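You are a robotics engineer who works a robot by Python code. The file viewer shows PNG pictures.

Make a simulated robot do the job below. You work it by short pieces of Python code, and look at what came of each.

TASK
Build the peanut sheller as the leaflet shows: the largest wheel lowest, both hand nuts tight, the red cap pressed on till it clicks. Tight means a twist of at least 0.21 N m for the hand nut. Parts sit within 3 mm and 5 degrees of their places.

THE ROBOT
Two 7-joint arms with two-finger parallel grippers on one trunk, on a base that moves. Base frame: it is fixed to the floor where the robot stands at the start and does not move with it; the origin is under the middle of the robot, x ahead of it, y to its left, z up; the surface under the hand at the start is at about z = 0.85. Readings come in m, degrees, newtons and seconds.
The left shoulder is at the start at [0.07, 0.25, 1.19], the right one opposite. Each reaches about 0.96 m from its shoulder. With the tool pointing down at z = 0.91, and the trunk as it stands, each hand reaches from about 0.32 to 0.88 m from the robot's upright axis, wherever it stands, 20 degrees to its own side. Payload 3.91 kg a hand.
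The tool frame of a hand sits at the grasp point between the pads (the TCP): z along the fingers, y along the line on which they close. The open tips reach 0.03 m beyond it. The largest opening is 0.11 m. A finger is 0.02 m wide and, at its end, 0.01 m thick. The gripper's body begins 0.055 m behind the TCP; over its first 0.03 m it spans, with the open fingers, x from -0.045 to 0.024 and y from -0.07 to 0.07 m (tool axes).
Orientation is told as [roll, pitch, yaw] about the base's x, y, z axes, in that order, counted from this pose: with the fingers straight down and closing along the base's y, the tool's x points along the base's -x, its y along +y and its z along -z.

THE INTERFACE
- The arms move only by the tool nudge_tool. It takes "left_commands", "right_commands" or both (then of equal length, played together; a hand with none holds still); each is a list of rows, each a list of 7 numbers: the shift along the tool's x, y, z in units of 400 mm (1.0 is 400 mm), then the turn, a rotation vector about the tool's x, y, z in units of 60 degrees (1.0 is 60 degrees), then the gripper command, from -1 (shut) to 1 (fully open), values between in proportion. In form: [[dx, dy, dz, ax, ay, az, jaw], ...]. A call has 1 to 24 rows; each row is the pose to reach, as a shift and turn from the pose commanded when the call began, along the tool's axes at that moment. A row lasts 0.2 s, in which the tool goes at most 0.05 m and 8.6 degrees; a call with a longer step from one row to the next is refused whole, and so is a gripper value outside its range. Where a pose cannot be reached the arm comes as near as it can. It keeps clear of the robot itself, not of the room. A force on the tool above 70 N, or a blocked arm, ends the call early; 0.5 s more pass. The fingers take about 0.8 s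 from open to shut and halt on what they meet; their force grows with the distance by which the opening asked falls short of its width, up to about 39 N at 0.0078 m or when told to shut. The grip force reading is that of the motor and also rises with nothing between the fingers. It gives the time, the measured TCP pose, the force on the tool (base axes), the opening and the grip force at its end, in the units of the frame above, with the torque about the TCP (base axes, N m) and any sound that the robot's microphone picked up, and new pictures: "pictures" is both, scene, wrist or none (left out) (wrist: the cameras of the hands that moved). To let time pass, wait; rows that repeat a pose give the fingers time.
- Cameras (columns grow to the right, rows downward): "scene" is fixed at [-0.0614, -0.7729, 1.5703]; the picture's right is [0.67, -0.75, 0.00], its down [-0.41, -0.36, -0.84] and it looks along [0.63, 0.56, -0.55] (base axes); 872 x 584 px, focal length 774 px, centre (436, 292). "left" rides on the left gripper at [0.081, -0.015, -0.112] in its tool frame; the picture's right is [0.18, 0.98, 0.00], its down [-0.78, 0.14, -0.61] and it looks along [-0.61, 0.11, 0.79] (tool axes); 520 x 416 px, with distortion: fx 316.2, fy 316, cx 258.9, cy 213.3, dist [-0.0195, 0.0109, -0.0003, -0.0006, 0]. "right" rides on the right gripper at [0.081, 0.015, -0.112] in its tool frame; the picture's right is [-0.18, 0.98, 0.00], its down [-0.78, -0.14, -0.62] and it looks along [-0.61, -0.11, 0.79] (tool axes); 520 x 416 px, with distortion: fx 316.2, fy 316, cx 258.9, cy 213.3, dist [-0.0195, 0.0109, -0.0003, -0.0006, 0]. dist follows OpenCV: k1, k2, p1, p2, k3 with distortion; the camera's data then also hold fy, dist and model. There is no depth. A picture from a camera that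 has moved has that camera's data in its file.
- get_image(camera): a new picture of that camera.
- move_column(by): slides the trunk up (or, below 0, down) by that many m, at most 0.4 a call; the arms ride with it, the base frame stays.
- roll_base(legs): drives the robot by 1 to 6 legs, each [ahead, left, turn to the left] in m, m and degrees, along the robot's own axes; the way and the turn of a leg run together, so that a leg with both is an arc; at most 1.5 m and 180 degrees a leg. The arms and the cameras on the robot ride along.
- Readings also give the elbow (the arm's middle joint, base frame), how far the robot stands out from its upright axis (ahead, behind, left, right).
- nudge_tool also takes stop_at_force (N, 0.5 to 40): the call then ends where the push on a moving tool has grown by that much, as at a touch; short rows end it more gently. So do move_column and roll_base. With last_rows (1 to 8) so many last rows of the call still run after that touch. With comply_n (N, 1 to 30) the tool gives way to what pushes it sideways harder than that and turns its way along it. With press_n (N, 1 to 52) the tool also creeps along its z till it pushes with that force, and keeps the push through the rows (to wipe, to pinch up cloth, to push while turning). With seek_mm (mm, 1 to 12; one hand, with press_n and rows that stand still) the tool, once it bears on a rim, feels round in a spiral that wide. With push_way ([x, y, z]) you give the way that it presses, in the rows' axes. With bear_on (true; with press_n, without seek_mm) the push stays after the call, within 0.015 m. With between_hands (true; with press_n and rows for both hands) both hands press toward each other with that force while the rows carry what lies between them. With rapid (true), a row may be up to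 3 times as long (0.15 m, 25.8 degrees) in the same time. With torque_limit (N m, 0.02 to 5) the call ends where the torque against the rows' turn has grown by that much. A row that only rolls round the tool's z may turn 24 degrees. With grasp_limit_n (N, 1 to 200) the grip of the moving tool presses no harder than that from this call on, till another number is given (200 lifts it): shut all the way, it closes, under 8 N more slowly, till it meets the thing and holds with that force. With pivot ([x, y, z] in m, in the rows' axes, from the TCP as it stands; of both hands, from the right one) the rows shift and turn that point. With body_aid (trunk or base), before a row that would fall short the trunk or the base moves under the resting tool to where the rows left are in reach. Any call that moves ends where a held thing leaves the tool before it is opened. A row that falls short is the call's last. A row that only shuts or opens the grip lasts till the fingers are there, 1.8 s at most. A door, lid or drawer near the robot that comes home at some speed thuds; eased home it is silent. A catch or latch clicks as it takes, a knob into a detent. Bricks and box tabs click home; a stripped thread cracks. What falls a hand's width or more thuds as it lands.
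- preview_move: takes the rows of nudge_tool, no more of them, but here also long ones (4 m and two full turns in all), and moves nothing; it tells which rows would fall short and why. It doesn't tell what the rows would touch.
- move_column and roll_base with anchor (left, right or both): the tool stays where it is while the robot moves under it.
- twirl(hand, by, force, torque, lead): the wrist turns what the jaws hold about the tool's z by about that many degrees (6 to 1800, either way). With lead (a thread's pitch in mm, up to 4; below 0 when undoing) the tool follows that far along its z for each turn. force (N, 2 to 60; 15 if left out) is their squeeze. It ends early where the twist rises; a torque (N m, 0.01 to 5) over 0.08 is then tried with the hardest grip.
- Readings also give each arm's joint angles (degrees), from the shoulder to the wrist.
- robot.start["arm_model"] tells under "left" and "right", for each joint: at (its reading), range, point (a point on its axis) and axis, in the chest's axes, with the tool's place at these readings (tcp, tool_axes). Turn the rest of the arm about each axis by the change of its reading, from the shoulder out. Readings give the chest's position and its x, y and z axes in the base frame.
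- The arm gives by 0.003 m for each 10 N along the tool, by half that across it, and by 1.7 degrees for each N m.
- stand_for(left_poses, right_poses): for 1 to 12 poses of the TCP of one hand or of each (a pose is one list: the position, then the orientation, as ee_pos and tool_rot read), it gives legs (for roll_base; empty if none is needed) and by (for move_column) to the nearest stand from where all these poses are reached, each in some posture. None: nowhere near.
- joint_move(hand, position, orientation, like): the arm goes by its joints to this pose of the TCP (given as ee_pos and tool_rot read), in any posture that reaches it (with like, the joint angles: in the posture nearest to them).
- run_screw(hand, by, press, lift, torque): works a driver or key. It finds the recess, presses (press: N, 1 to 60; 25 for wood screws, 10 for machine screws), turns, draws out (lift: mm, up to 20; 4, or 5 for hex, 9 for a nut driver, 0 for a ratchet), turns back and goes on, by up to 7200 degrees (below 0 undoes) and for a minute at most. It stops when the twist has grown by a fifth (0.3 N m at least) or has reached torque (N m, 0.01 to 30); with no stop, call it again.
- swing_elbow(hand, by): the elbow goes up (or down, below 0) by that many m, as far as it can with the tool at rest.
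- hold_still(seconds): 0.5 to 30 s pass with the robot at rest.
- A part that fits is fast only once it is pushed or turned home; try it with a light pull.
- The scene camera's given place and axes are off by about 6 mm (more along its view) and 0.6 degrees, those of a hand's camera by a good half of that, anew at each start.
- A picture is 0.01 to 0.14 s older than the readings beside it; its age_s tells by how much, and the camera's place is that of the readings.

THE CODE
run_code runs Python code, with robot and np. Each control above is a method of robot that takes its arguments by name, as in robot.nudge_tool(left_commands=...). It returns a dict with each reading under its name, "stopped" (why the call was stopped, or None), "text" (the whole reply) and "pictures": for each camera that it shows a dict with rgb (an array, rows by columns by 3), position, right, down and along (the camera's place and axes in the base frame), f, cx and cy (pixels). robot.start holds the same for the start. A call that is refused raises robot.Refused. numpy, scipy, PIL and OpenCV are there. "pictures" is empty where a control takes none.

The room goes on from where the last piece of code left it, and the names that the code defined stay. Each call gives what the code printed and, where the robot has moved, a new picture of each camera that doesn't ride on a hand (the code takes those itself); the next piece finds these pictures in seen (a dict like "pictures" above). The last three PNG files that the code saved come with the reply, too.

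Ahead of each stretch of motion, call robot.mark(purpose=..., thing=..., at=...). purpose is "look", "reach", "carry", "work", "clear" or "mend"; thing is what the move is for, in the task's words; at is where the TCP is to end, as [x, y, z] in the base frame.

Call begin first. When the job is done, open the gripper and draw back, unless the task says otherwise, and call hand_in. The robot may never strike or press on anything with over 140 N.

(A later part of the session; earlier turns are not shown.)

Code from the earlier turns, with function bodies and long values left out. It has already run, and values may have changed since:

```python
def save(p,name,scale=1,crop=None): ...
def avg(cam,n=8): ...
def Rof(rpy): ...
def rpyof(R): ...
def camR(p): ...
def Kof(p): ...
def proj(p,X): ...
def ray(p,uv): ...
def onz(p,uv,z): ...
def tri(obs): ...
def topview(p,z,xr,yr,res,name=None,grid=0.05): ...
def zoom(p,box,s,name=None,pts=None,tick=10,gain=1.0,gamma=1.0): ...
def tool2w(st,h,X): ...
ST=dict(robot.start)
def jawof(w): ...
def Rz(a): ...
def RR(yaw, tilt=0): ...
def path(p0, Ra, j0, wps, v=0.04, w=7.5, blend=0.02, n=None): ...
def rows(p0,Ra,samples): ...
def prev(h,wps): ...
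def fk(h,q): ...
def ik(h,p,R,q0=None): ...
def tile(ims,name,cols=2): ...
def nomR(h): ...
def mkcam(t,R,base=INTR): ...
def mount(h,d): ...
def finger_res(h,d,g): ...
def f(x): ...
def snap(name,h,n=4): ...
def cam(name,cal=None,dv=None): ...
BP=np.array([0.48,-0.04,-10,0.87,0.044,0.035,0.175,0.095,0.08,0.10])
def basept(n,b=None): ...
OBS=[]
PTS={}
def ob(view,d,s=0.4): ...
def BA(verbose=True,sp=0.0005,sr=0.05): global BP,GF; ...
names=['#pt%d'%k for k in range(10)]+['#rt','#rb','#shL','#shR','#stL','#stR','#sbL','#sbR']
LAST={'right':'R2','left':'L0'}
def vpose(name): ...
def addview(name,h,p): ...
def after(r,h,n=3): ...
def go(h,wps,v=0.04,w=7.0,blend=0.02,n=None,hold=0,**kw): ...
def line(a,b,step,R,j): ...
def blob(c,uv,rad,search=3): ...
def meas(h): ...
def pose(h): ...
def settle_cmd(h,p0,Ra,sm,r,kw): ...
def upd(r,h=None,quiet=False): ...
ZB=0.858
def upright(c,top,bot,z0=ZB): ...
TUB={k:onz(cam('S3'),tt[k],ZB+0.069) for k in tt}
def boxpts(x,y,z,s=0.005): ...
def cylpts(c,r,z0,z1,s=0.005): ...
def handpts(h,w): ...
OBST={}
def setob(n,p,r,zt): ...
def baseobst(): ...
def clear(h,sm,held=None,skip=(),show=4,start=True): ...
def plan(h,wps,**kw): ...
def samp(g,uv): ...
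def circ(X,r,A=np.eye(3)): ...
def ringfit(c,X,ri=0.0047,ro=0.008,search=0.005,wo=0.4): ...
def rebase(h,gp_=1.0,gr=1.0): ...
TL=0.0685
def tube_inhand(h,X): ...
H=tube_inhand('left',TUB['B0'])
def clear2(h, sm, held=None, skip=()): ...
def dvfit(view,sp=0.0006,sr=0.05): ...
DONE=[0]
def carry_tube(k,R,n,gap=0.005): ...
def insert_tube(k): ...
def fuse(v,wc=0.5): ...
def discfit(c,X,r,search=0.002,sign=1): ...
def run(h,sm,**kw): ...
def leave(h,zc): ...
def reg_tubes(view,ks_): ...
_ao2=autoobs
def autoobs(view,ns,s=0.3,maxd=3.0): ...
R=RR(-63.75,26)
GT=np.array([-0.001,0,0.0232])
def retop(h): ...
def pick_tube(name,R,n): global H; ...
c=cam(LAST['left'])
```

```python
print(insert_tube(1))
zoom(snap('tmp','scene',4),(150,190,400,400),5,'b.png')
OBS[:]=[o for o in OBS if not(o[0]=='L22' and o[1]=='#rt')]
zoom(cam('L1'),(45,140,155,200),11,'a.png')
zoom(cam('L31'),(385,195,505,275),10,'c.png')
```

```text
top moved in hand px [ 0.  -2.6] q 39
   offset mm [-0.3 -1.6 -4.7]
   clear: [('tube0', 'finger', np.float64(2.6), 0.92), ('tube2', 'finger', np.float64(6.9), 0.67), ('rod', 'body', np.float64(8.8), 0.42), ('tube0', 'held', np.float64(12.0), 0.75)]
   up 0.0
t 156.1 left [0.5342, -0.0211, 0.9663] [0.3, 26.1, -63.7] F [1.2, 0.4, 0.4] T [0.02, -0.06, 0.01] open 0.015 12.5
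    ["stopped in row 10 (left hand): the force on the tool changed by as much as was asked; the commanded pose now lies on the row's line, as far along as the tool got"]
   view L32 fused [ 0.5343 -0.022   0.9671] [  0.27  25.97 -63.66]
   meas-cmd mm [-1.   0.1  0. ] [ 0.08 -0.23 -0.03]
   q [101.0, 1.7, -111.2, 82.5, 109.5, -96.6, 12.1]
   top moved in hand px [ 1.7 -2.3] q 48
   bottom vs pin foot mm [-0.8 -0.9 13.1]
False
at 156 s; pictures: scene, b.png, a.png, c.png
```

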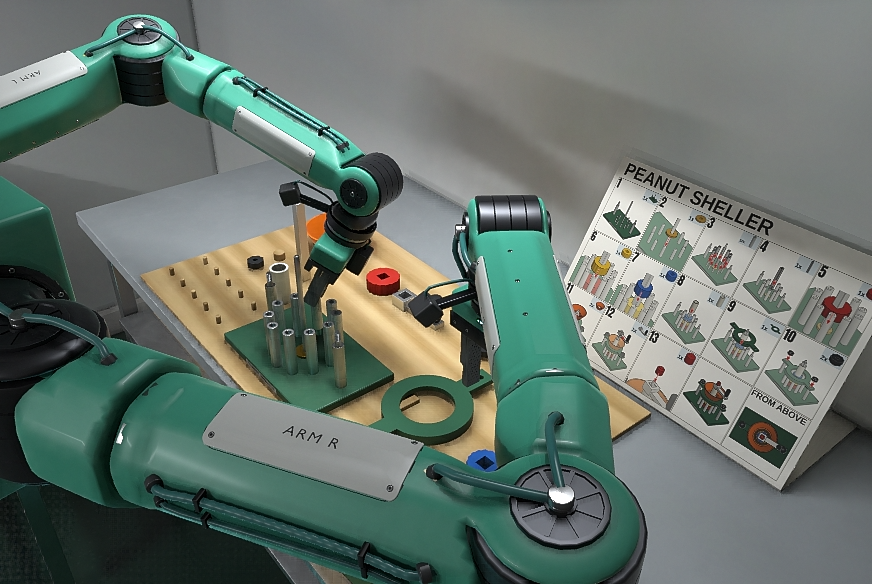

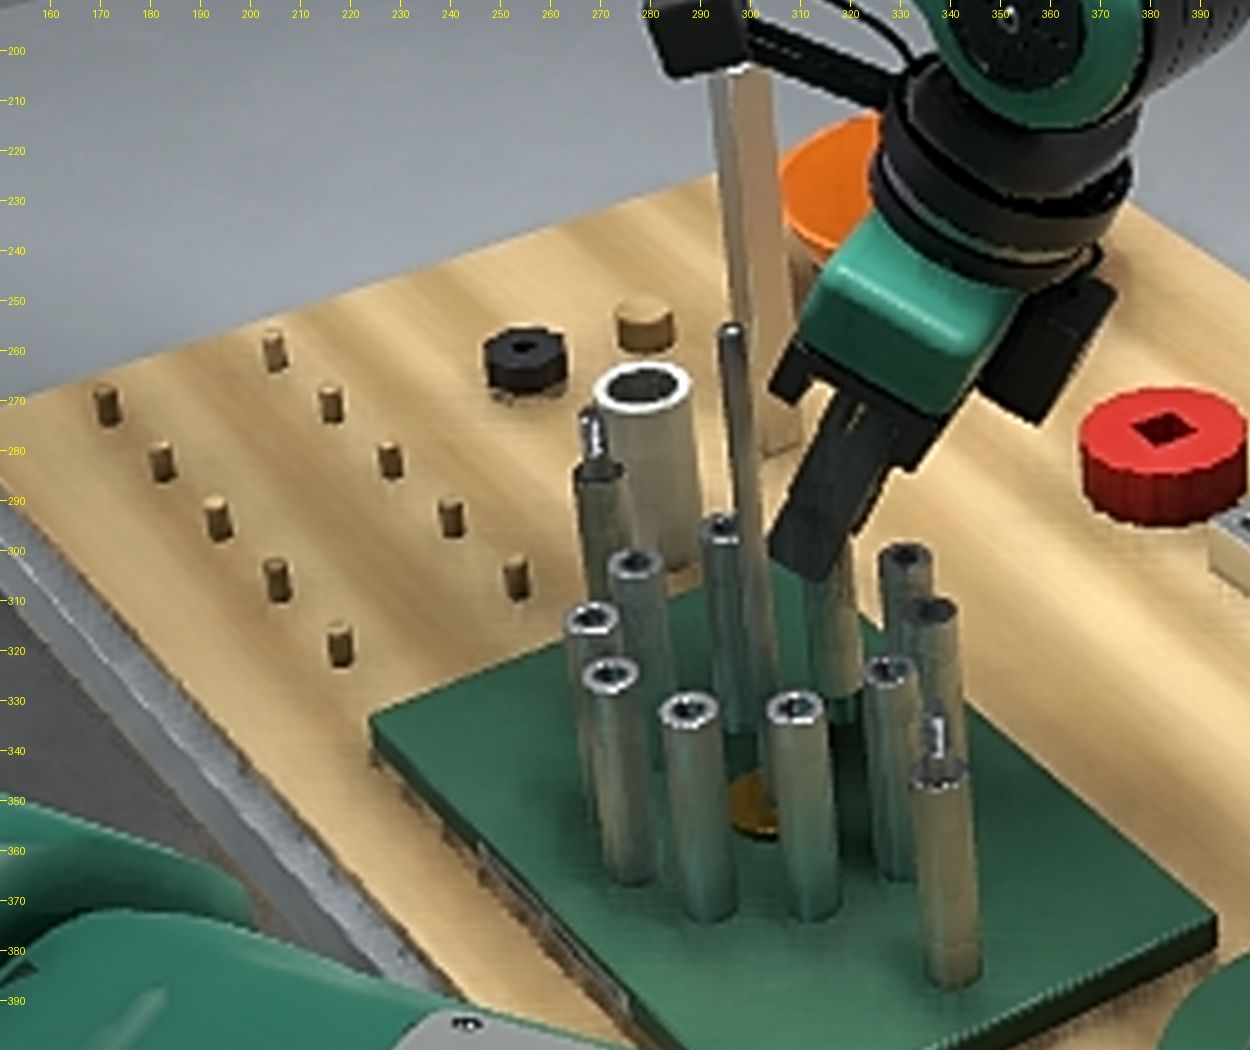

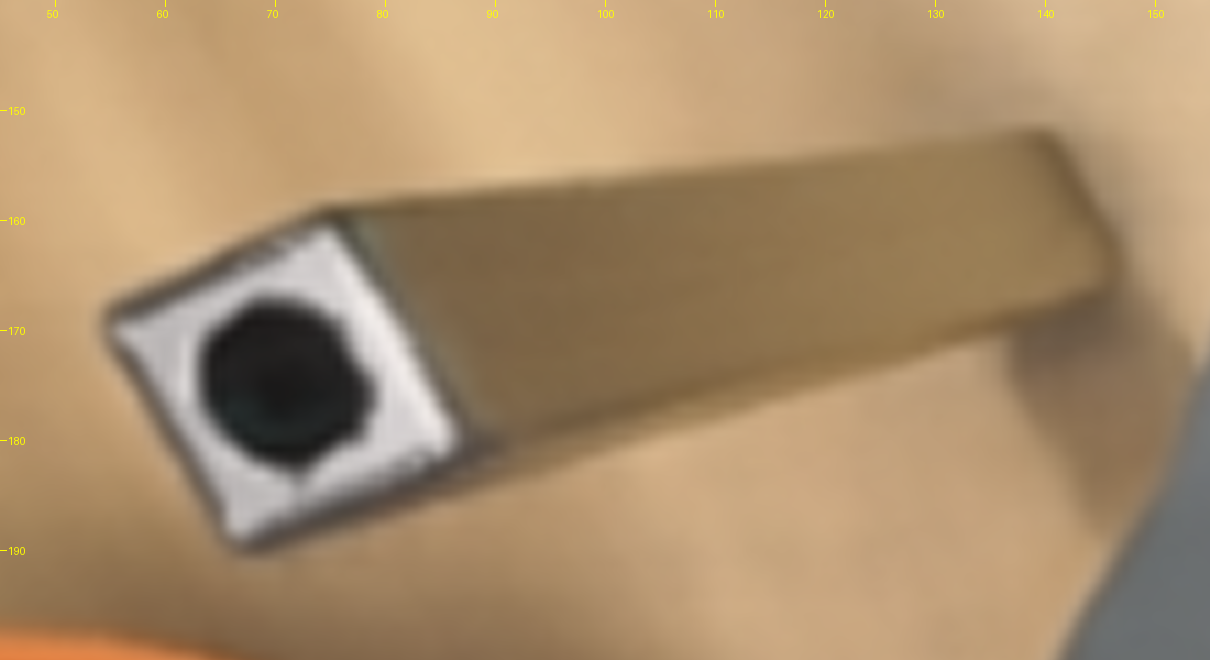

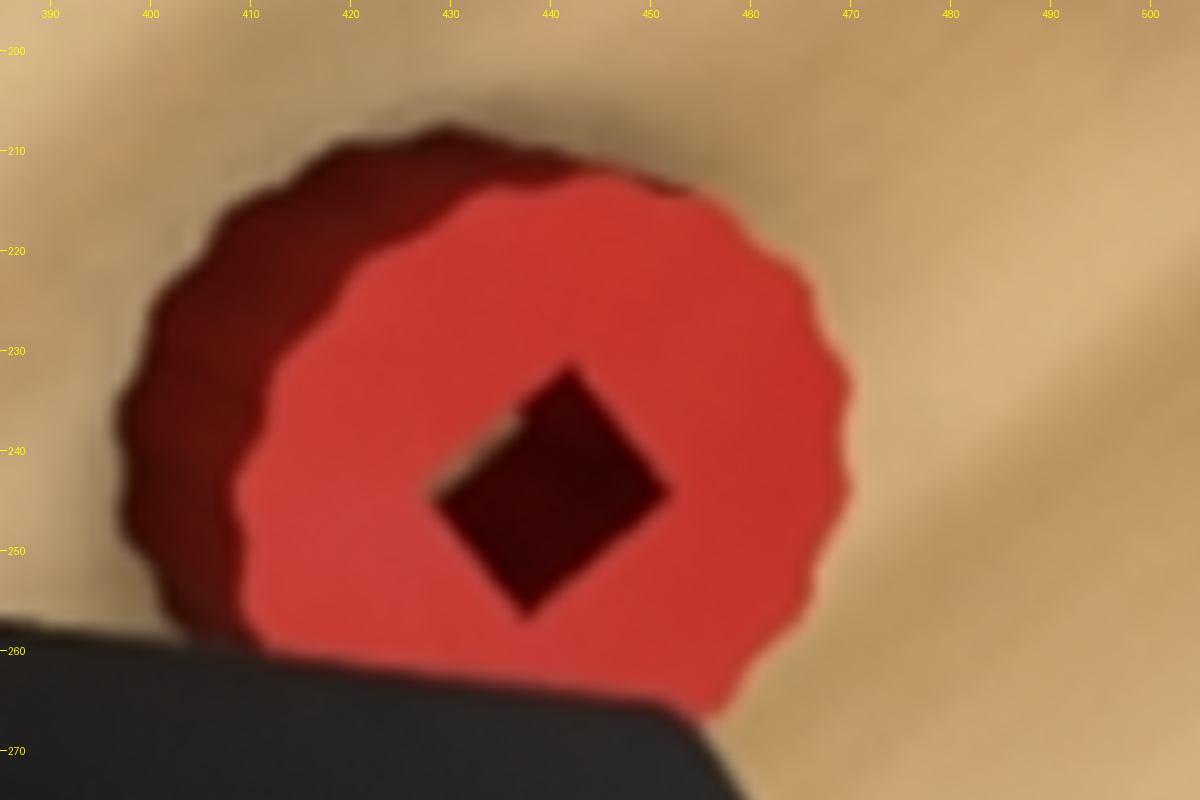

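```python
h='left'; autoobs(LAST[h],[]); dvfit(LAST[h],sp=0.001)
b=retop(h); e=basept('#pb1')-b; print(e*1e3)
p0,Ra=pose(h); a=p0+np.r_[np.clip(e[:2],-0.0012,0.0012),0]
sm=[(a-[0,0,0.001],Ra,-1)]+line(a-[0,0,0.001],a+[0,0,e[2]+0.002],0.0025,Ra,-1)
clear(h,sm,held=(H['pts'],0.016),skip=[('pin1','held')])
r=run(h,sm,stop_at_force=5)
print((retop(h)-basept('#pb1'))*1e3)
c=cam('L1'); z=PTS['shaft'][2]
q=onz(c,[(54.3,169),(74.7,158.7),(88.5,180),(66.7,190.3)],z); print(q,q.mean(0),np.linalg.norm(q-np.roll(q,1,0),axis=1),[np.degrees(np.arctan2(*(q[i]-q[i-1])[1::-1]))%90 for i in range(4)])
c=cam('L31'); q=onz(c,[(428.2,244.8),(442.2,231.3),(452.2,244.2),(437.7,257.2)],0.880); print(q.mean(0),np.linalg.norm(q-np.roll(q,1,0),axis=1),[np.degrees(np.arctan2(*(q[i]-q[i-1])[1::-1]))%90 for i in range(4)])
print(tri([(c,(440,244.3)),(cam('S3'),(382.7,275.7))]))
```

```text
seen 
   rod top [ 0.5 -0.3  0. ] 87
   T2 [-1.  -0.5  0. ] 121;   T3 [-0.  -0.4  0. ] 170;   T4 [-0.1 -0.4  0. ] 189;   T5 [-0.2 -0.4  0. ] 166;   T7 [-0.2 -0.4  0. ] 140;
   dv [0.2 0.4 0.4] n 6 res 1.8
   top moved in hand px [ 1.7 -2.4] q 48
[  0.5537   0.4869 -13.5512]
   clear: [('tube0', 'finger', np.float64(2.8), 0.83), ('tube2', 'finger', np.float64(6.7), 0.17), ('rod', 'body', np.float64(8.7), 0.0), ('tube0', 'held', np.float64(12.4), 0.0)]
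t 157.8 left [0.5339, -0.0202, 0.9546] [-0.1, 25.9, -63.8] F [0.4, 0.1, -0.6] T [-0.04, -0.03, 0.02] open 0.015 12.3
   view L33 fused [ 0.5347 -0.0215  0.9549] [ -0.05  26.   -63.77]
   meas-cmd mm [-1.1  0.1 -0.6] [-0.02  0.04 -0.  ]
   q [99.8, 1.7, -111.6, 82.2, 108.7, -95.9, 12.0]
   top moved in hand px [ 1.7 -2.3] q 53
[-0.7111 -0.5425  0.9505]
[[0.6418 0.1351 1.0073]
 [0.6276 0.1369 1.0073]
 [0.6292 0.1517 1.0073]
 [0.6444 0.1494 1.0073]] [0.6358 0.1432 1.0073] [0.0145 0.0143 0.0149 0.0153] [np.float64(79.80389981714183), np.float64(82.60378720444982), np.float64(83.75912893116596), np.float64(81.27462432388313)]
[0.7111 0.0264 0.88  ] [0.0158 0.0167 0.0164 0.0169] [np.float64(76.66517056617917), np.float64(81.87552222265215), np.float64(77.6954263026841), np.float64(79.75694023580881)]
(array([0.711 , 0.0265, 0.8796]), [array([-0.2, -0.2]), array([ 0.1, -0.1])])
at 158 s; pictures: scene
```

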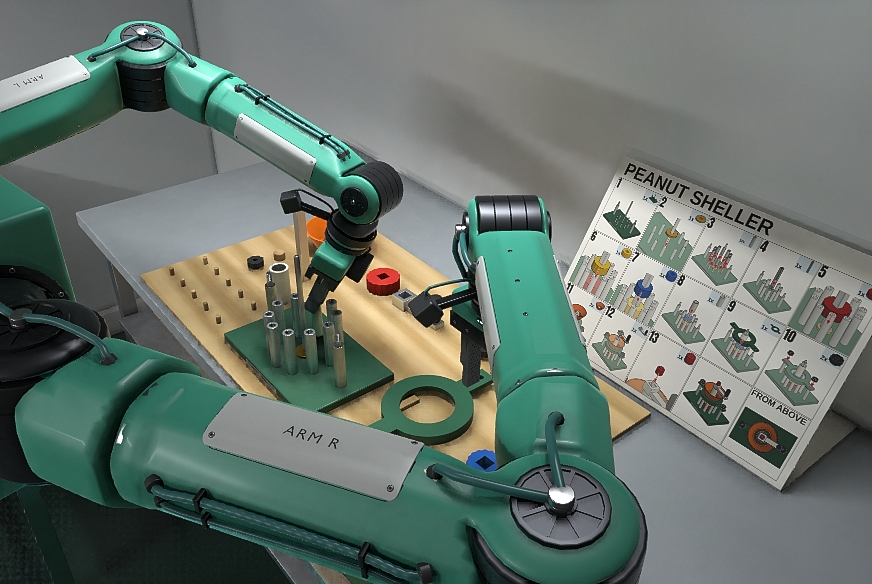

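```python
DONE.append(1); setob('tube1',basept('#pb1'),0.009,0.943)
h='left'; rebase(h,0.3,0.3); p0,Ra=pose(h); SH=np.array([0.6360,0.1435,1.007]); setob('shaft',SH,0.0105,1.007)
Rs=RR(-9.8,0); j1=jawof(0.025); j2=jawof(0.036)
print(prev(h,[(SH+[0,0,0.05],Rs),(SH-[0,0,0.025],Rs),(SH+[0,0,0.15],Rs),([0.489,-0.034,1.175],Rs),([0.489,-0.034,1.0],Rs)]))
sm=[(p0,Ra,j1)]+path(p0,Ra,j1,leave(h,1.07)+[(SH+[0,0,0.075],Rs,j2),(SH+[0,0,0.052],Rs)],v=0.04,blend=0.025)+line(SH+[0,0,0.052],SH+[0,0,0.04],0.004,Rs,j2)
d=clear(h,sm,show=6); print(len(sm)); assert d>0.002
robot.mark(purpose='reach',thing='square shaft',at=list(map(float,SH-[0,0,0.025])))
r=run(h,sm)
c=cam(LAST[h]); zoom(c,(0,0,520,300),2.7,'a.png',tick=20,pts=proj(c,[SH,SH*[1,1,0]+[0,0,ZB]]))
zoom(c,(200,70,320,190),9,'c.png')
zoom(snap('S4','scene',6),(210,230,400,400),6,'b.png')
```

```text
every row is in reach
   clear: [('tube1', 'finger', np.float64(2.9), 0.0), ('tube0', 'finger', np.float64(3.6), 0.0), ('tube2', 'finger', np.float64(7.0), 0.0), ('rod', 'body', np.float64(8.5), 0.0), ('shaft', 'finger', np.float64(12.6), 0.97), ('rod', 'finger', np.float64(15.3), 0.12)]
17
t 161.7 left [0.6349, 0.1443, 1.0477] [0.1, 0.1, -9.8] F [0.7, 0.2, -0.7] T [0.01, 0.01, 0.01] open 0.0358 0.1
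   view L34 fused [0.6351 0.1434 1.0486] [ 0.09  0.06 -9.82]
   meas-cmd mm [-0.9 -0.1  1.6] [ 0.1   0.05 -0.02]
   q [109.1, 30.4, -109.9, 90.2, 106.5, -80.3, 45.8]
at 162 s; pictures: scene, a.png, c.png, b.png
```

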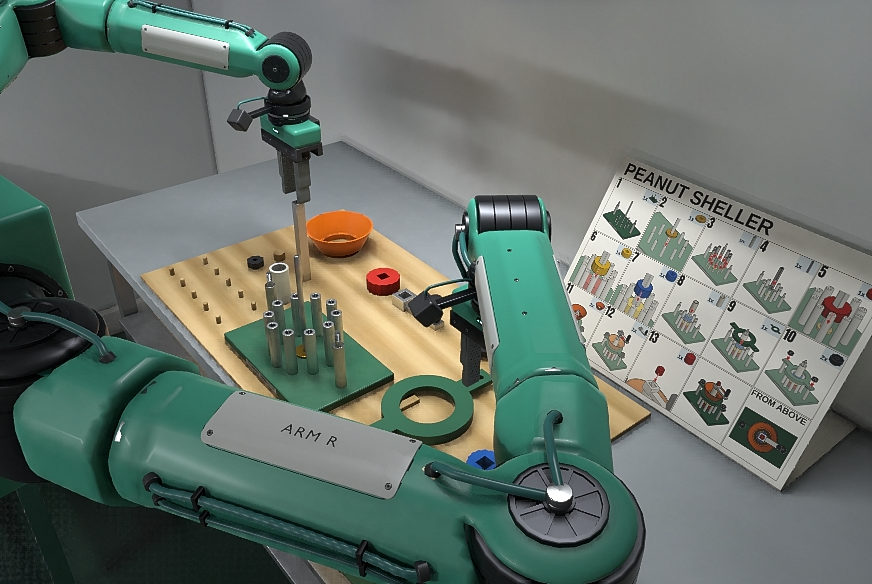

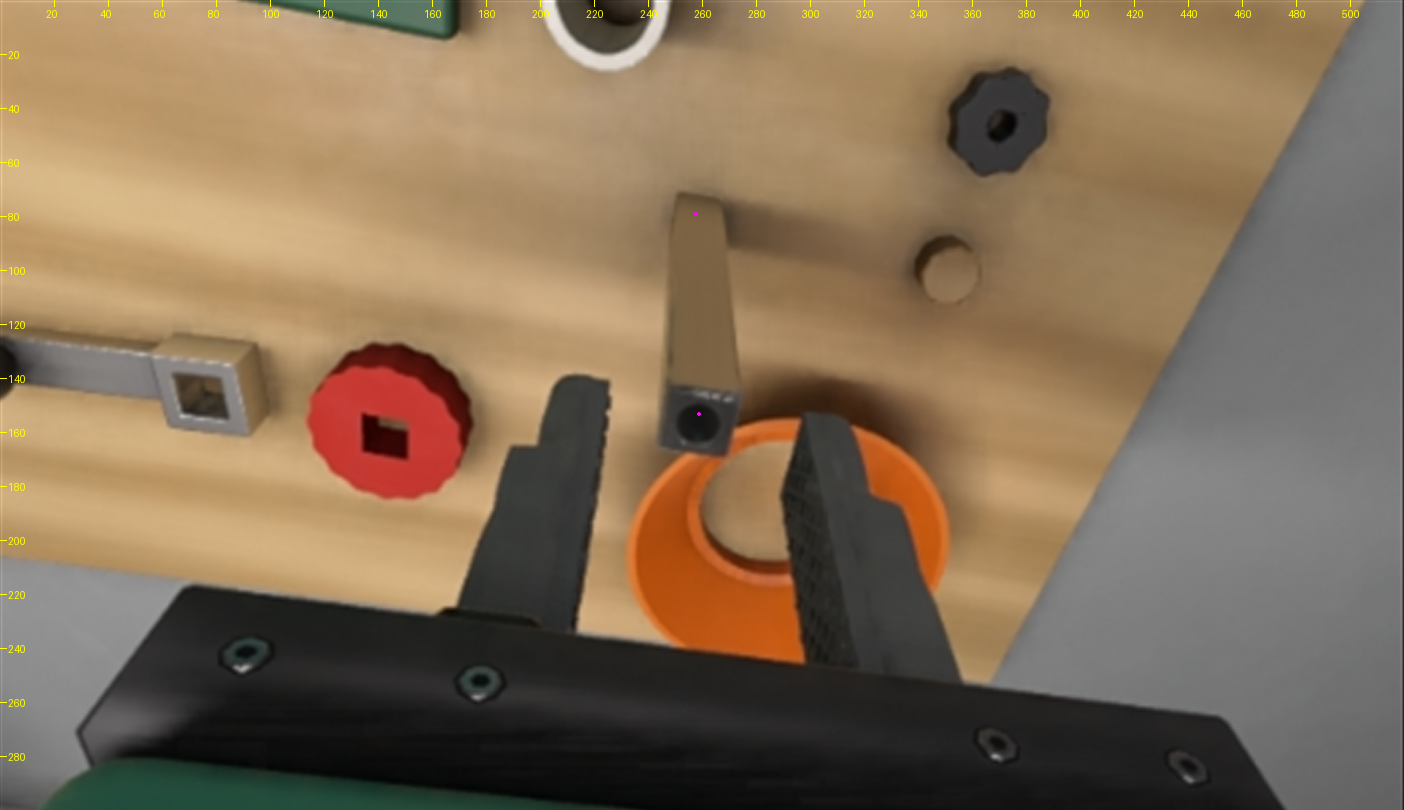

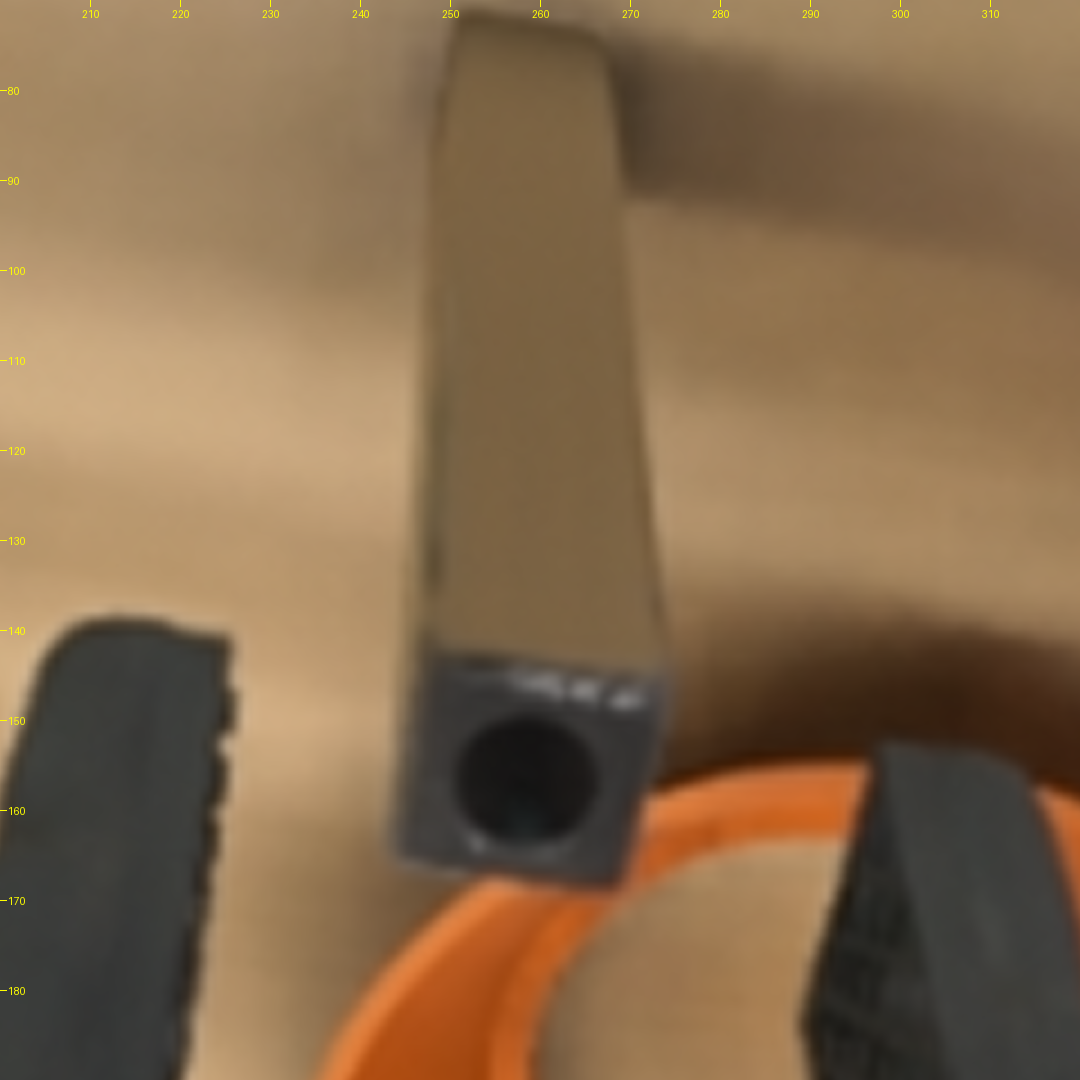

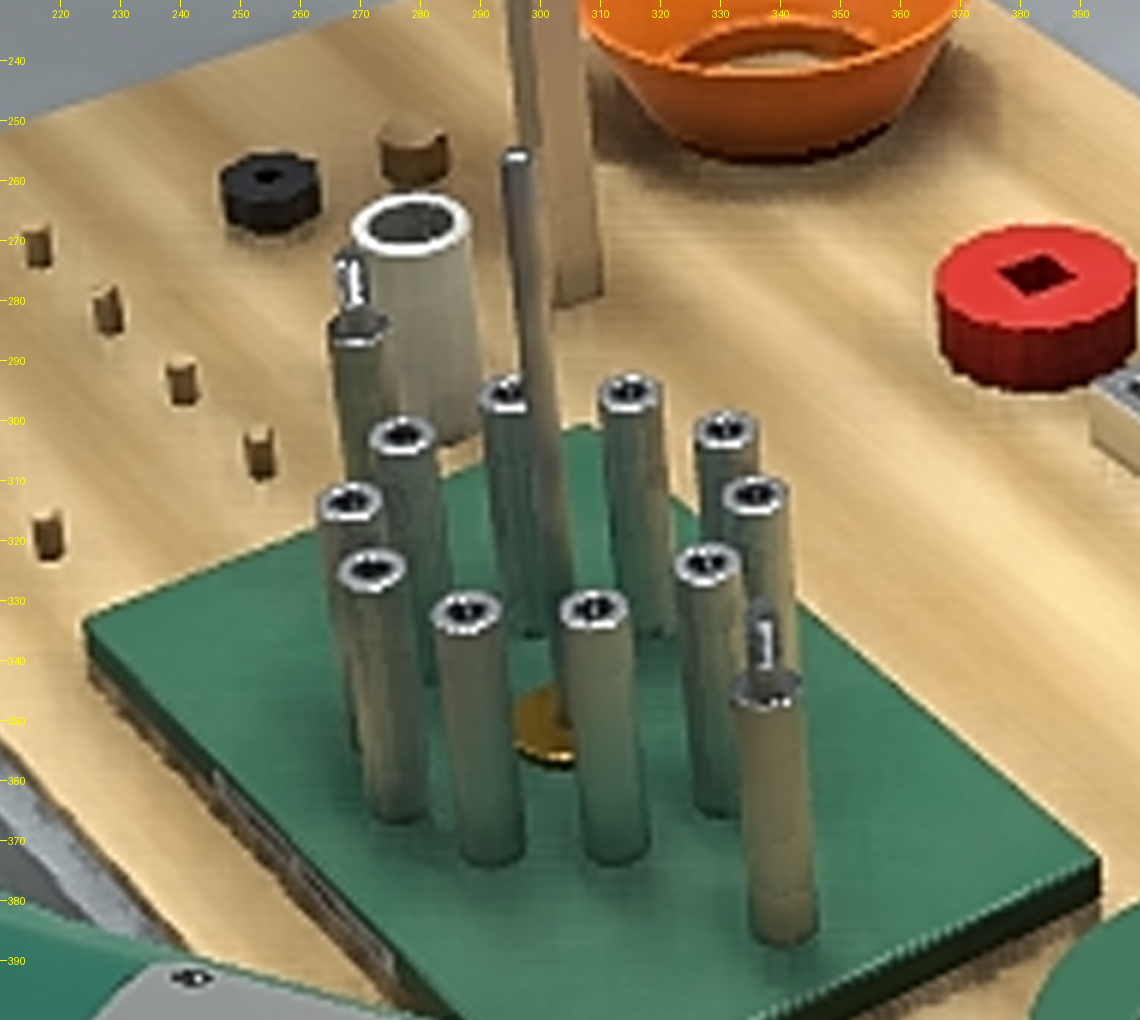

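```python
ob('L34',{'shaft':(258.5,156.7),'nutL':(370.7,46.6),'peg':(351.2,101.3),'red':(142.8,161.4),'crank':(74.5,146.6)},0.45)
ob('L31',{'red':(440,244.3)},0.45); ob('S3',{'red':(382.7,275.7)},0.45); ob('S1',{'crank':(404,294.3)},0.5)
OBS[:]=[o for o in OBS if not(o[1][0]=='T')]
BA()
```

```text
L0 rms 0.39 {} [-0.  -0.3  0.1]
L1 rms 0.13 {} [-0.4  0.3  0.4]
L10 rms 0.18 {} [-0.  -0.3 -0. ]
L13 rms 0.06 {} [ 0.1 -0.8 -0. ]
L16 rms 0.05 {} [ 0.3 -0.1 -0.1]
L19 rms 0.12 {} [0.7 0.6 0.2]
L2 rms 0.05 {} [0.2 0.8 0.1]
L22 rms 0.12 {} [ 0.  -0.1  0.1]
L25 rms 0.18 {} [-0.2 -0.5  0.1]
L28 rms 0.10 {} [-0.4  0.5 -0.1]
L31 rms 0.50 {} [-1.5  1.  -0.1]
L32 rms 0.09 {} [-0.2  0.1  0. ]
L34 rms 0.16 {} [-0.6 -0.  -0.4]
L4 rms 0.11 {} [0.  0.4 0.1]
L7 rms 0.08 {} [ 0.4 -0.3  0.1]
R0 rms 0.29 {} [ 0.2 -0.4  0.2]
R1 rms 0.36 {} [0.6 0.3 0.1]
R10 rms 0.17 {} [-0.3  0.  -0.2]
R2 rms 0.12 {} [-0.2  0.2 -0.2]
R5 rms 0.24 {} [-0.3 -0.  -0.4]
R6 rms 0.08 {} [ 0.4 -0.2 -0.2]
R7 rms 0.19 {} [-0.2 -0.5  0.2]
R8 rms 0.16 {} [ 0.6 -0.1  0.2]
R9 rms 0.22 {} [ 0.3 -0.4 -0.2]
S1 rms 0.21 {} 
S2 rms 0.27 {} 
S3 rms 0.14 {} 
left [ 0.7769 -0.6345 -7.9896] [-0.3712 -0.2338  0.0519]
right [-5.6987  3.2996  2.0663] [ 0.1158 -0.3432 -0.0338]
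scene [-9.1407 -3.8506  4.6418] [-0.4782 -0.4193 -0.1543]
BP [ 0.4889 -0.0343 -9.8124  0.8747  0.0481  0.0299  0.1642  0.0949  0.0696  0.092 ] 
sd [0.0002 0.0001 0.043  0.0008 0.0001 0.0003 0.0004 0.0001 0.0005 0.0004]
{'A0': [0.4588, 0.1446, 0.9282], 'A1': [0.4668, 0.1899, 0.9284], 'A2': [0.4747, 0.2353, 0.9286], 'B0': [0.5199, 0.134, 0.9283], 'B1': [0.5279, 0.1794, 0.9281], 'B2': [0.5358, 0.2247, 0.9279], 'B3': [0.5436, 0.2702, 0.9277], 'bcNR': [0.3203, -0.4, 0.8587], 'blue': [0.4862, -0.3732, 0.8806], 'brN': [0.4305, -0.227, 0.8751], 'brc1': [0.4138, -0.2381, 0.8751], 'brc2': [0.4185, -0.2109, 0.8747], 'brc3': [0.4608, -0.2471, 0.8754], 'cap': [0.3756, -0.1998, 0.871], 'crank': [0.6944, -0.0391, 0.8793], 'nutL': [0.6037, 0.2379, 0.8747], 'nutR': [0.6777, -0.2204, 0.8757], 'peg': [0.651, 0.2315, 0.871], 'red': [0.7103, 0.026, 0.8807], 'shaft': [0.6364, 0.1432, 1.008], 'spacer': [0.5679, 0.1208, 0.9223], 'washer': [0.4216, -0.3589, 0.8629]}
at 162 s; pictures: none, as the robot has not moved
```

```python
ZB=0.859; baseobst()
for k in range(10): setob('tube%d'%k,basept('#pb%d'%k),0.009,0.9442)
h='left'; rebase(h,0.5,0.5); p0,Ra=pose(h); SH=PTS['shaft'].copy(); g=SH-[0,0,0.024]
j=jawof(0.028)
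sm=line(p0,g+[0,0,0.05],0.008,Rs,jawof(0.034))+line(g+[0,0,0.05],g+[0,0,0.012],0.013,Rs,j)+line(g+[0,0,0.012],g,0.004,Rs,j)+[(g,Rs,-1.0)]
r=run(h,sm,grasp_limit_n=25)
c=cam(LAST[h]); pm,Rm=meas(h)
def sq(c0,a,yaw): return np.array([np.array(c0)+Rz(yaw)@[sx*a/2,sy*a/2,0] for sx,sy in((-1,-1),(-1,1),(1,1),(1,-1))])
zoom(c,(200,70,320,260),6,'a.png',pts=proj(c,np.r_[sq(SH,0.0145,-9.8),sq([SH[0],SH[1],ZB],0.0145,-9.8)]))
```

```text
t 165.2 left [0.6371, 0.145, 0.9827] [-0.1, 0.0, -9.8] F [0.3, -1.5, -0.4] T [-0.05, -0.06, -0.01] open 0.0158 23.0
   view L35 fused [0.6376 0.144  0.9841] [-0.1  -0.08 -9.86]
   meas-cmd mm [1.2 0.8 0.1] [-0.11 -0.06 -0.06]
   q [104.5, 29.8, -112.8, 90.2, 102.9, -74.6, 46.4]
at 165 s; pictures: scene, a.png
```

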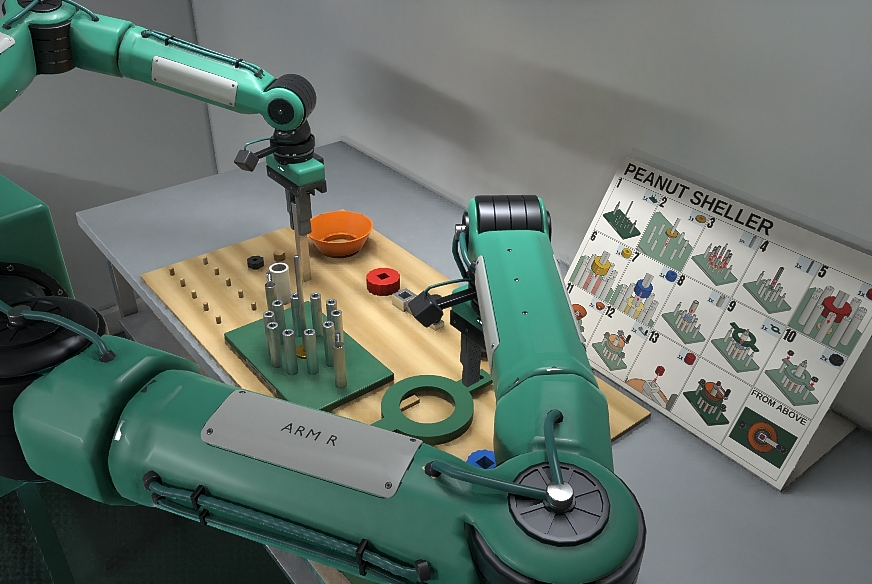

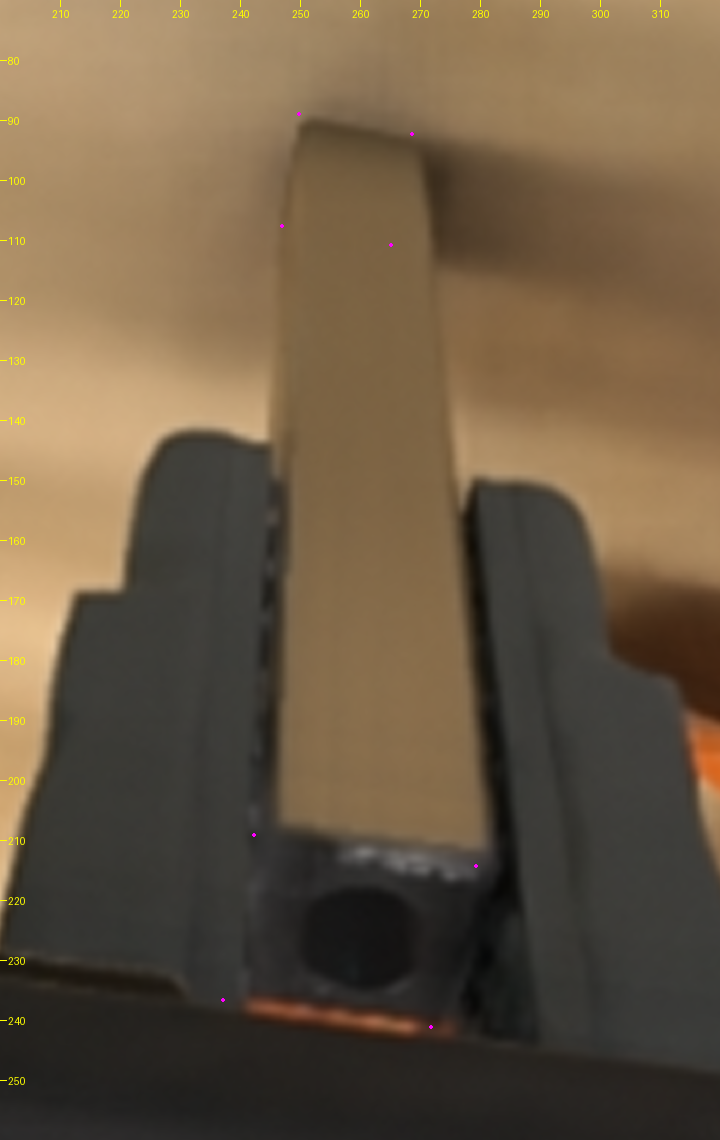

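```python
h='left'; c=cam(LAST[h]); pm,Rm=meas(h)
q=onz(c,[(250.0,89.4),(270.3,93.0)],ZB); print(np.linalg.norm(q[0]-q[1]))
bot=Rm.T@(q.mean(0)-pm)+[-0.0078,0,0]; top=Rm.T@(onz(c,(260,226.3),1.008)-pm); print(bot,top)
HS=dict(bot=bot,pts=boxpts((bot[0]-.008,bot[0]+.008),(-.008,.008),(-0.024,bot[2])))
del OBST['shaft']
p0,Ra=pose(h); rt=basept('#rt'); e=rt+[0,0,0.006]-Rs@bot
sm=plan(h,[(p0+[0,0,0.12],Rs),(np.r_[0.5*(p0+e)[:2]+0.15*(p0-e)[:2],e[2]+0.02],Rs),(e+[0,0,0.024],Rs),(e+[0,0,0.014],Rs)],v=0.035,blend=0.03)+line(e+[0,0,0.014],e,0.003,Rs,-1)
d=clear(h,sm,held=(HS['pts'],0.016)); assert d>0.004
robot.mark(purpose='carry',thing='square shaft onto the centre rod',at=list(map(float,e-[0,0,0.165])))
r=run(h,sm)
c=cam(LAST[h]); pm,Rm=meas(h)
zoom(c,(140,0,380,170),5.5,'a.png',pts=proj(c,np.r_[sq(pm+Rm@bot,0.0156,-9.8),[basept(n) for n in names]]))
zoom(snap('tmp','scene',6),(265,215,325,275),14,'b.png',pts=proj(cam('tmp'),np.r_[sq(pm+Rm@bot,0.0156,-9.8),[rt]]))
```

```text
0.015622719122597457
[ 0.0004 -0.0001  0.1251] [ 0.0009 -0.0001 -0.0239]
   clear: [('rod', 'held', np.float64(6.0), 0.98), ('spacer', 'held', np.float64(44.9), 0.0), ('hopper', 'held', np.float64(57.4), 0.0), ('nutL', 'held', np.float64(74.2), 0.0)]
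t 169.3 left [0.4907, -0.0317, 1.1703] [-0.1, 0.0, -9.8] F [-0.8, 0.0, -3.0] T [-0.01, -0.02, -0.04] open 0.0158 22.6
   view L36 fused [ 0.4905 -0.0327  1.1713] [-0.01  0.03 -9.77]
   meas-cmd mm [1.2 1.6 1.4] [-0.    0.03  0.03]
   q [122.4, 14.4, -100.9, 99.0, 120.6, -83.6, 70.0]
at 169 s; pictures: scene, a.png, b.png
```

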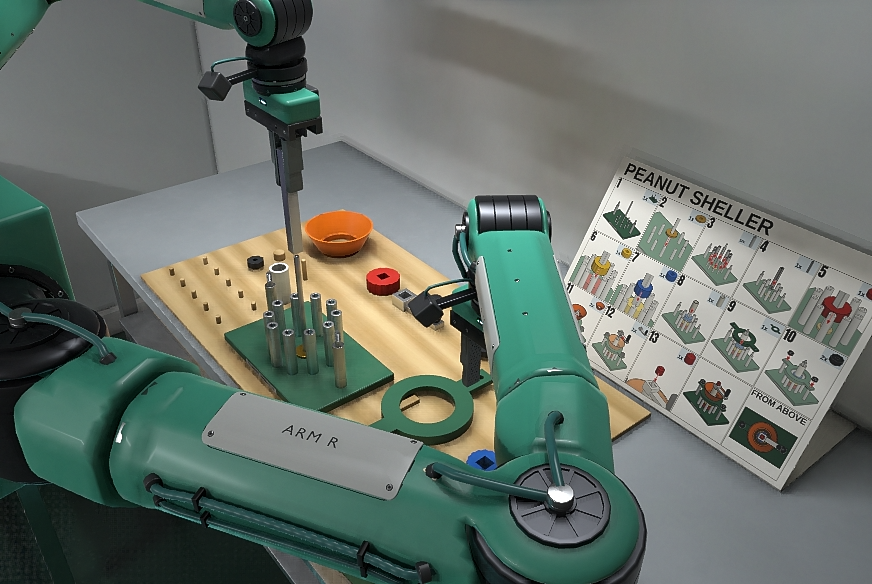

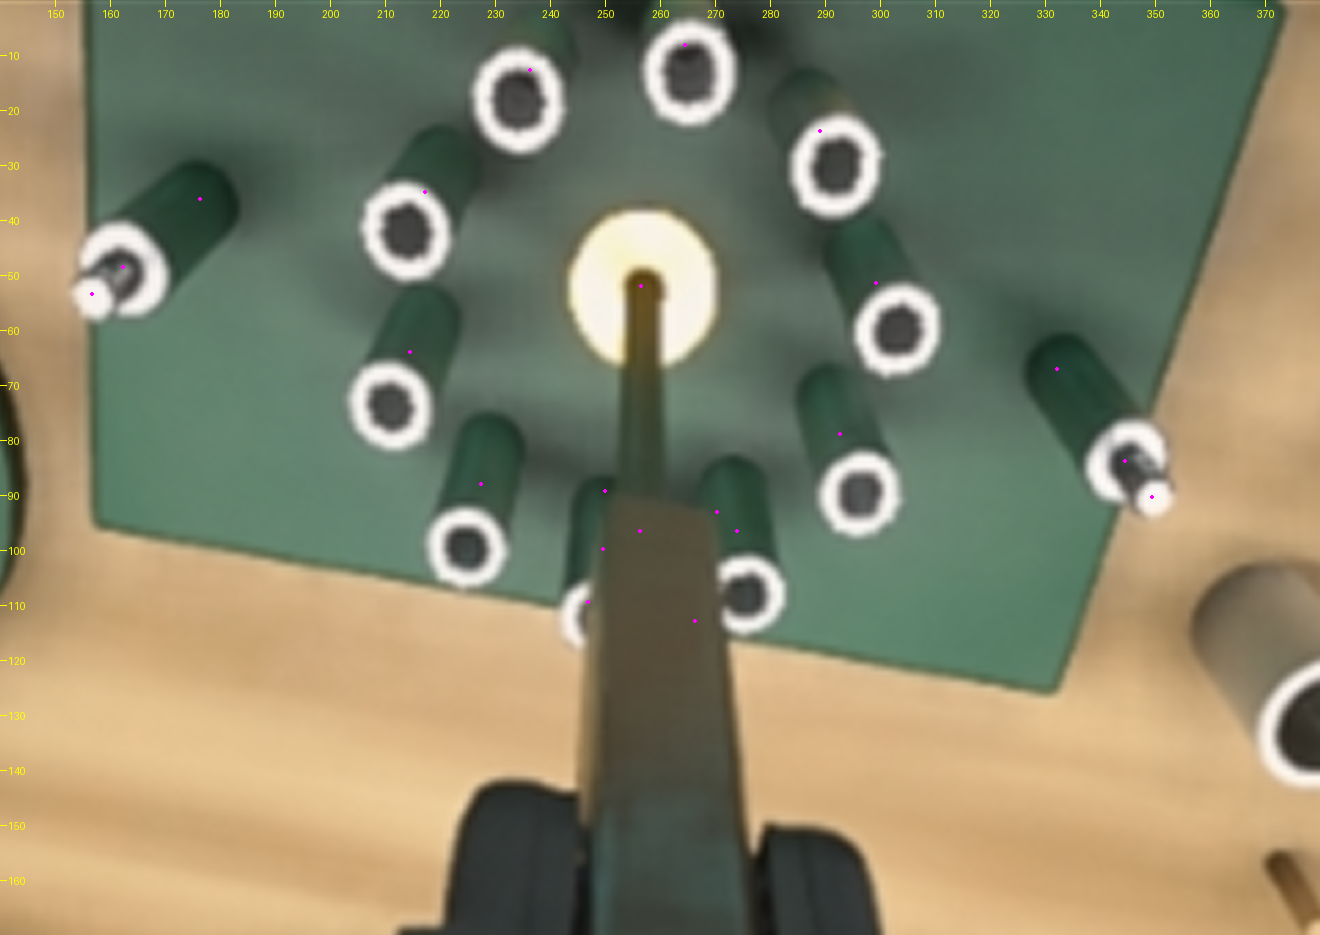

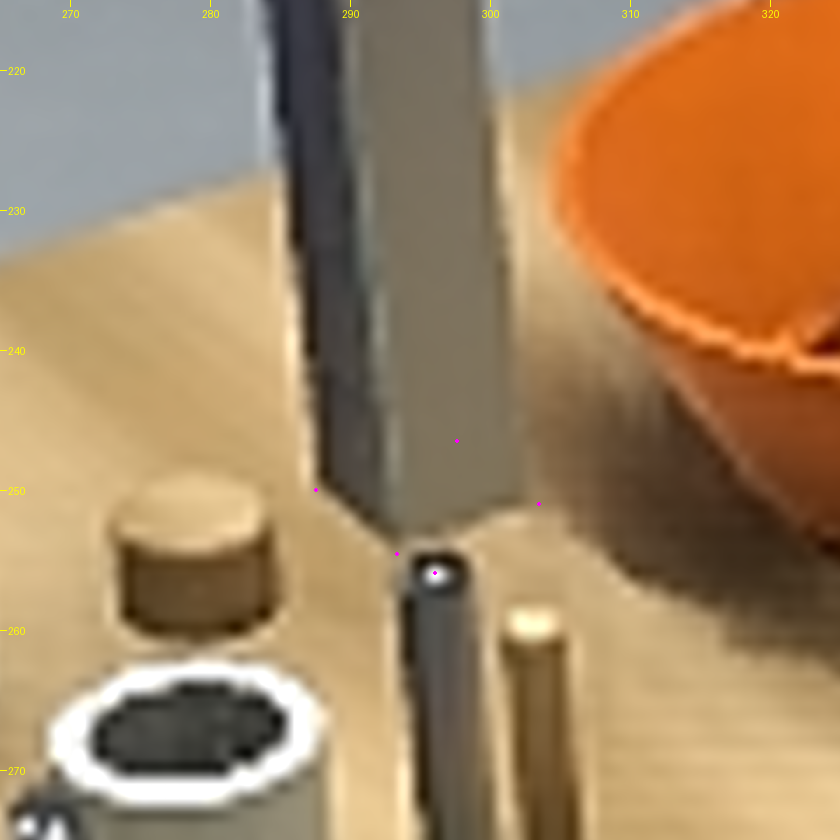

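```python
for v,k in(('L19',[8,9]),('L25',[3,4,5,7,8]),('L31',[2,6])): reg_tubes(v,k)
h='left'; v=LAST[h]; autoobs(v,[]); ob(v,{'#stR':(156.9,54.2),'#stL':(349.8,90.5),'#rb':(256.9,52.3)},0.5); dvfit(v)
reg_tubes(v,range(10))
pm,Rm=meas(h); b=pm+Rm@bot; rt=basept('#rt'); e=rt-b; print(e*1e3)
p0,Ra=pose(h); a=p0+np.r_[e[:2]+0.3*(pm-p0)[:2],0]; zt=e[2]+0.5*(pm-p0)[2]
sm=line(p0,a+[0,0,zt+0.003],0.0018,Ra,-1); sm+=line(sm[-1][0],a+[0,0,zt-0.005],0.002,Ra,-1)
dz=rt[2]-(BP[3]+0.004)
sm+=line(sm[-1][0],a+[0,0,zt-dz+0.005],0.015,Ra,-1); sm+=line(sm[-1][0],a+[0,0,zt-dz-0.001],0.0015,Ra,-1); print(len(sm))
r=run(h,sm,stop_at_force=6)
pm,Rm=meas(h); print((pm+Rm@bot-basept('#rb'))*1e3)
zoom(snap('tmp','scene',6),(210,180,400,400),5,'b.png')
```

```text
T8 [ 0.2 -0.2  0. ] 212; T9 [ 0.2 -0.5  0. ] 215; 
T3 [-0.3 -0.2  0. ] 214; T4 [-0.2 -0.5  0. ] 223; T5 [-0.1 -0.3  0. ] 210; T7 [-0.5  0.1  0. ] 220; T8 [ 0.1 -0.1  0. ] 210; 
T2 [-0.2  0.2  0. ] 135; T6 [-0.7 -0.3  0. ] 171; 
   seen 
   rod top [-3.   0.2  0. ] 2
   T2 [1.  0.2 0. ] 138;   T3 [0.7 0.2 0. ] 157;   T4 [0.8 0.3 0. ] 168;   T5 [0.7 0.3 0. ] 165;   T6 [1.3 0.3 0. ] 171;   T7 [0.8 0.4 0. ] 164;   T8 [0.7 0.3 0. ] 142;   T9 [0.5 0.5 0. ] 143;
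   dv [-0.6 -0.3 -0.1] n 11 res 0.8
T0 [ 0.1 -0.4  0. ] 44; T1 [-0.5 -0.1  0. ] 115; T2 [0.1 0.1 0. ] 138; T3 [-0.2 -0.3  0. ] 157; T4 [-0.1 -0.6  0. ] 168; T5 [-0.  -0.3  0. ] 165; T6 [ 0.  -0.3  0. ] 171; T7 [-0.3  0.3  0. ] 164; T8 [ 0.1 -0.1  0. ] 142; T9 [ 0.1 -0.3  0. ] 143; 
[-0.5767 -1.3022 -7.3897]
22
t 178.3 left [0.4907, -0.0329, 1.005] [0.0, 0.1, -9.8] F [-0.4, -1.1, -0.3] T [0.04, 0.05, -0.03] open 0.0158 22.8
    ["stopped in row 22 (left hand): the force on the tool changed by as much as was asked; the commanded pose now lies on the row's line, as far along as the tool got"]
   view L37 fused [ 0.4908 -0.0343  1.0055] [ 0.04  0.09 -9.84]
   meas-cmd mm [2.  0.9 0. ] [ 0.06  0.08 -0.04]
   q [110.8, 12.0, -111.1, 104.7, 106.6, -69.6, 76.1]
[1.4362 0.088  5.7233]
at 178 s; pictures: scene, b.png
```

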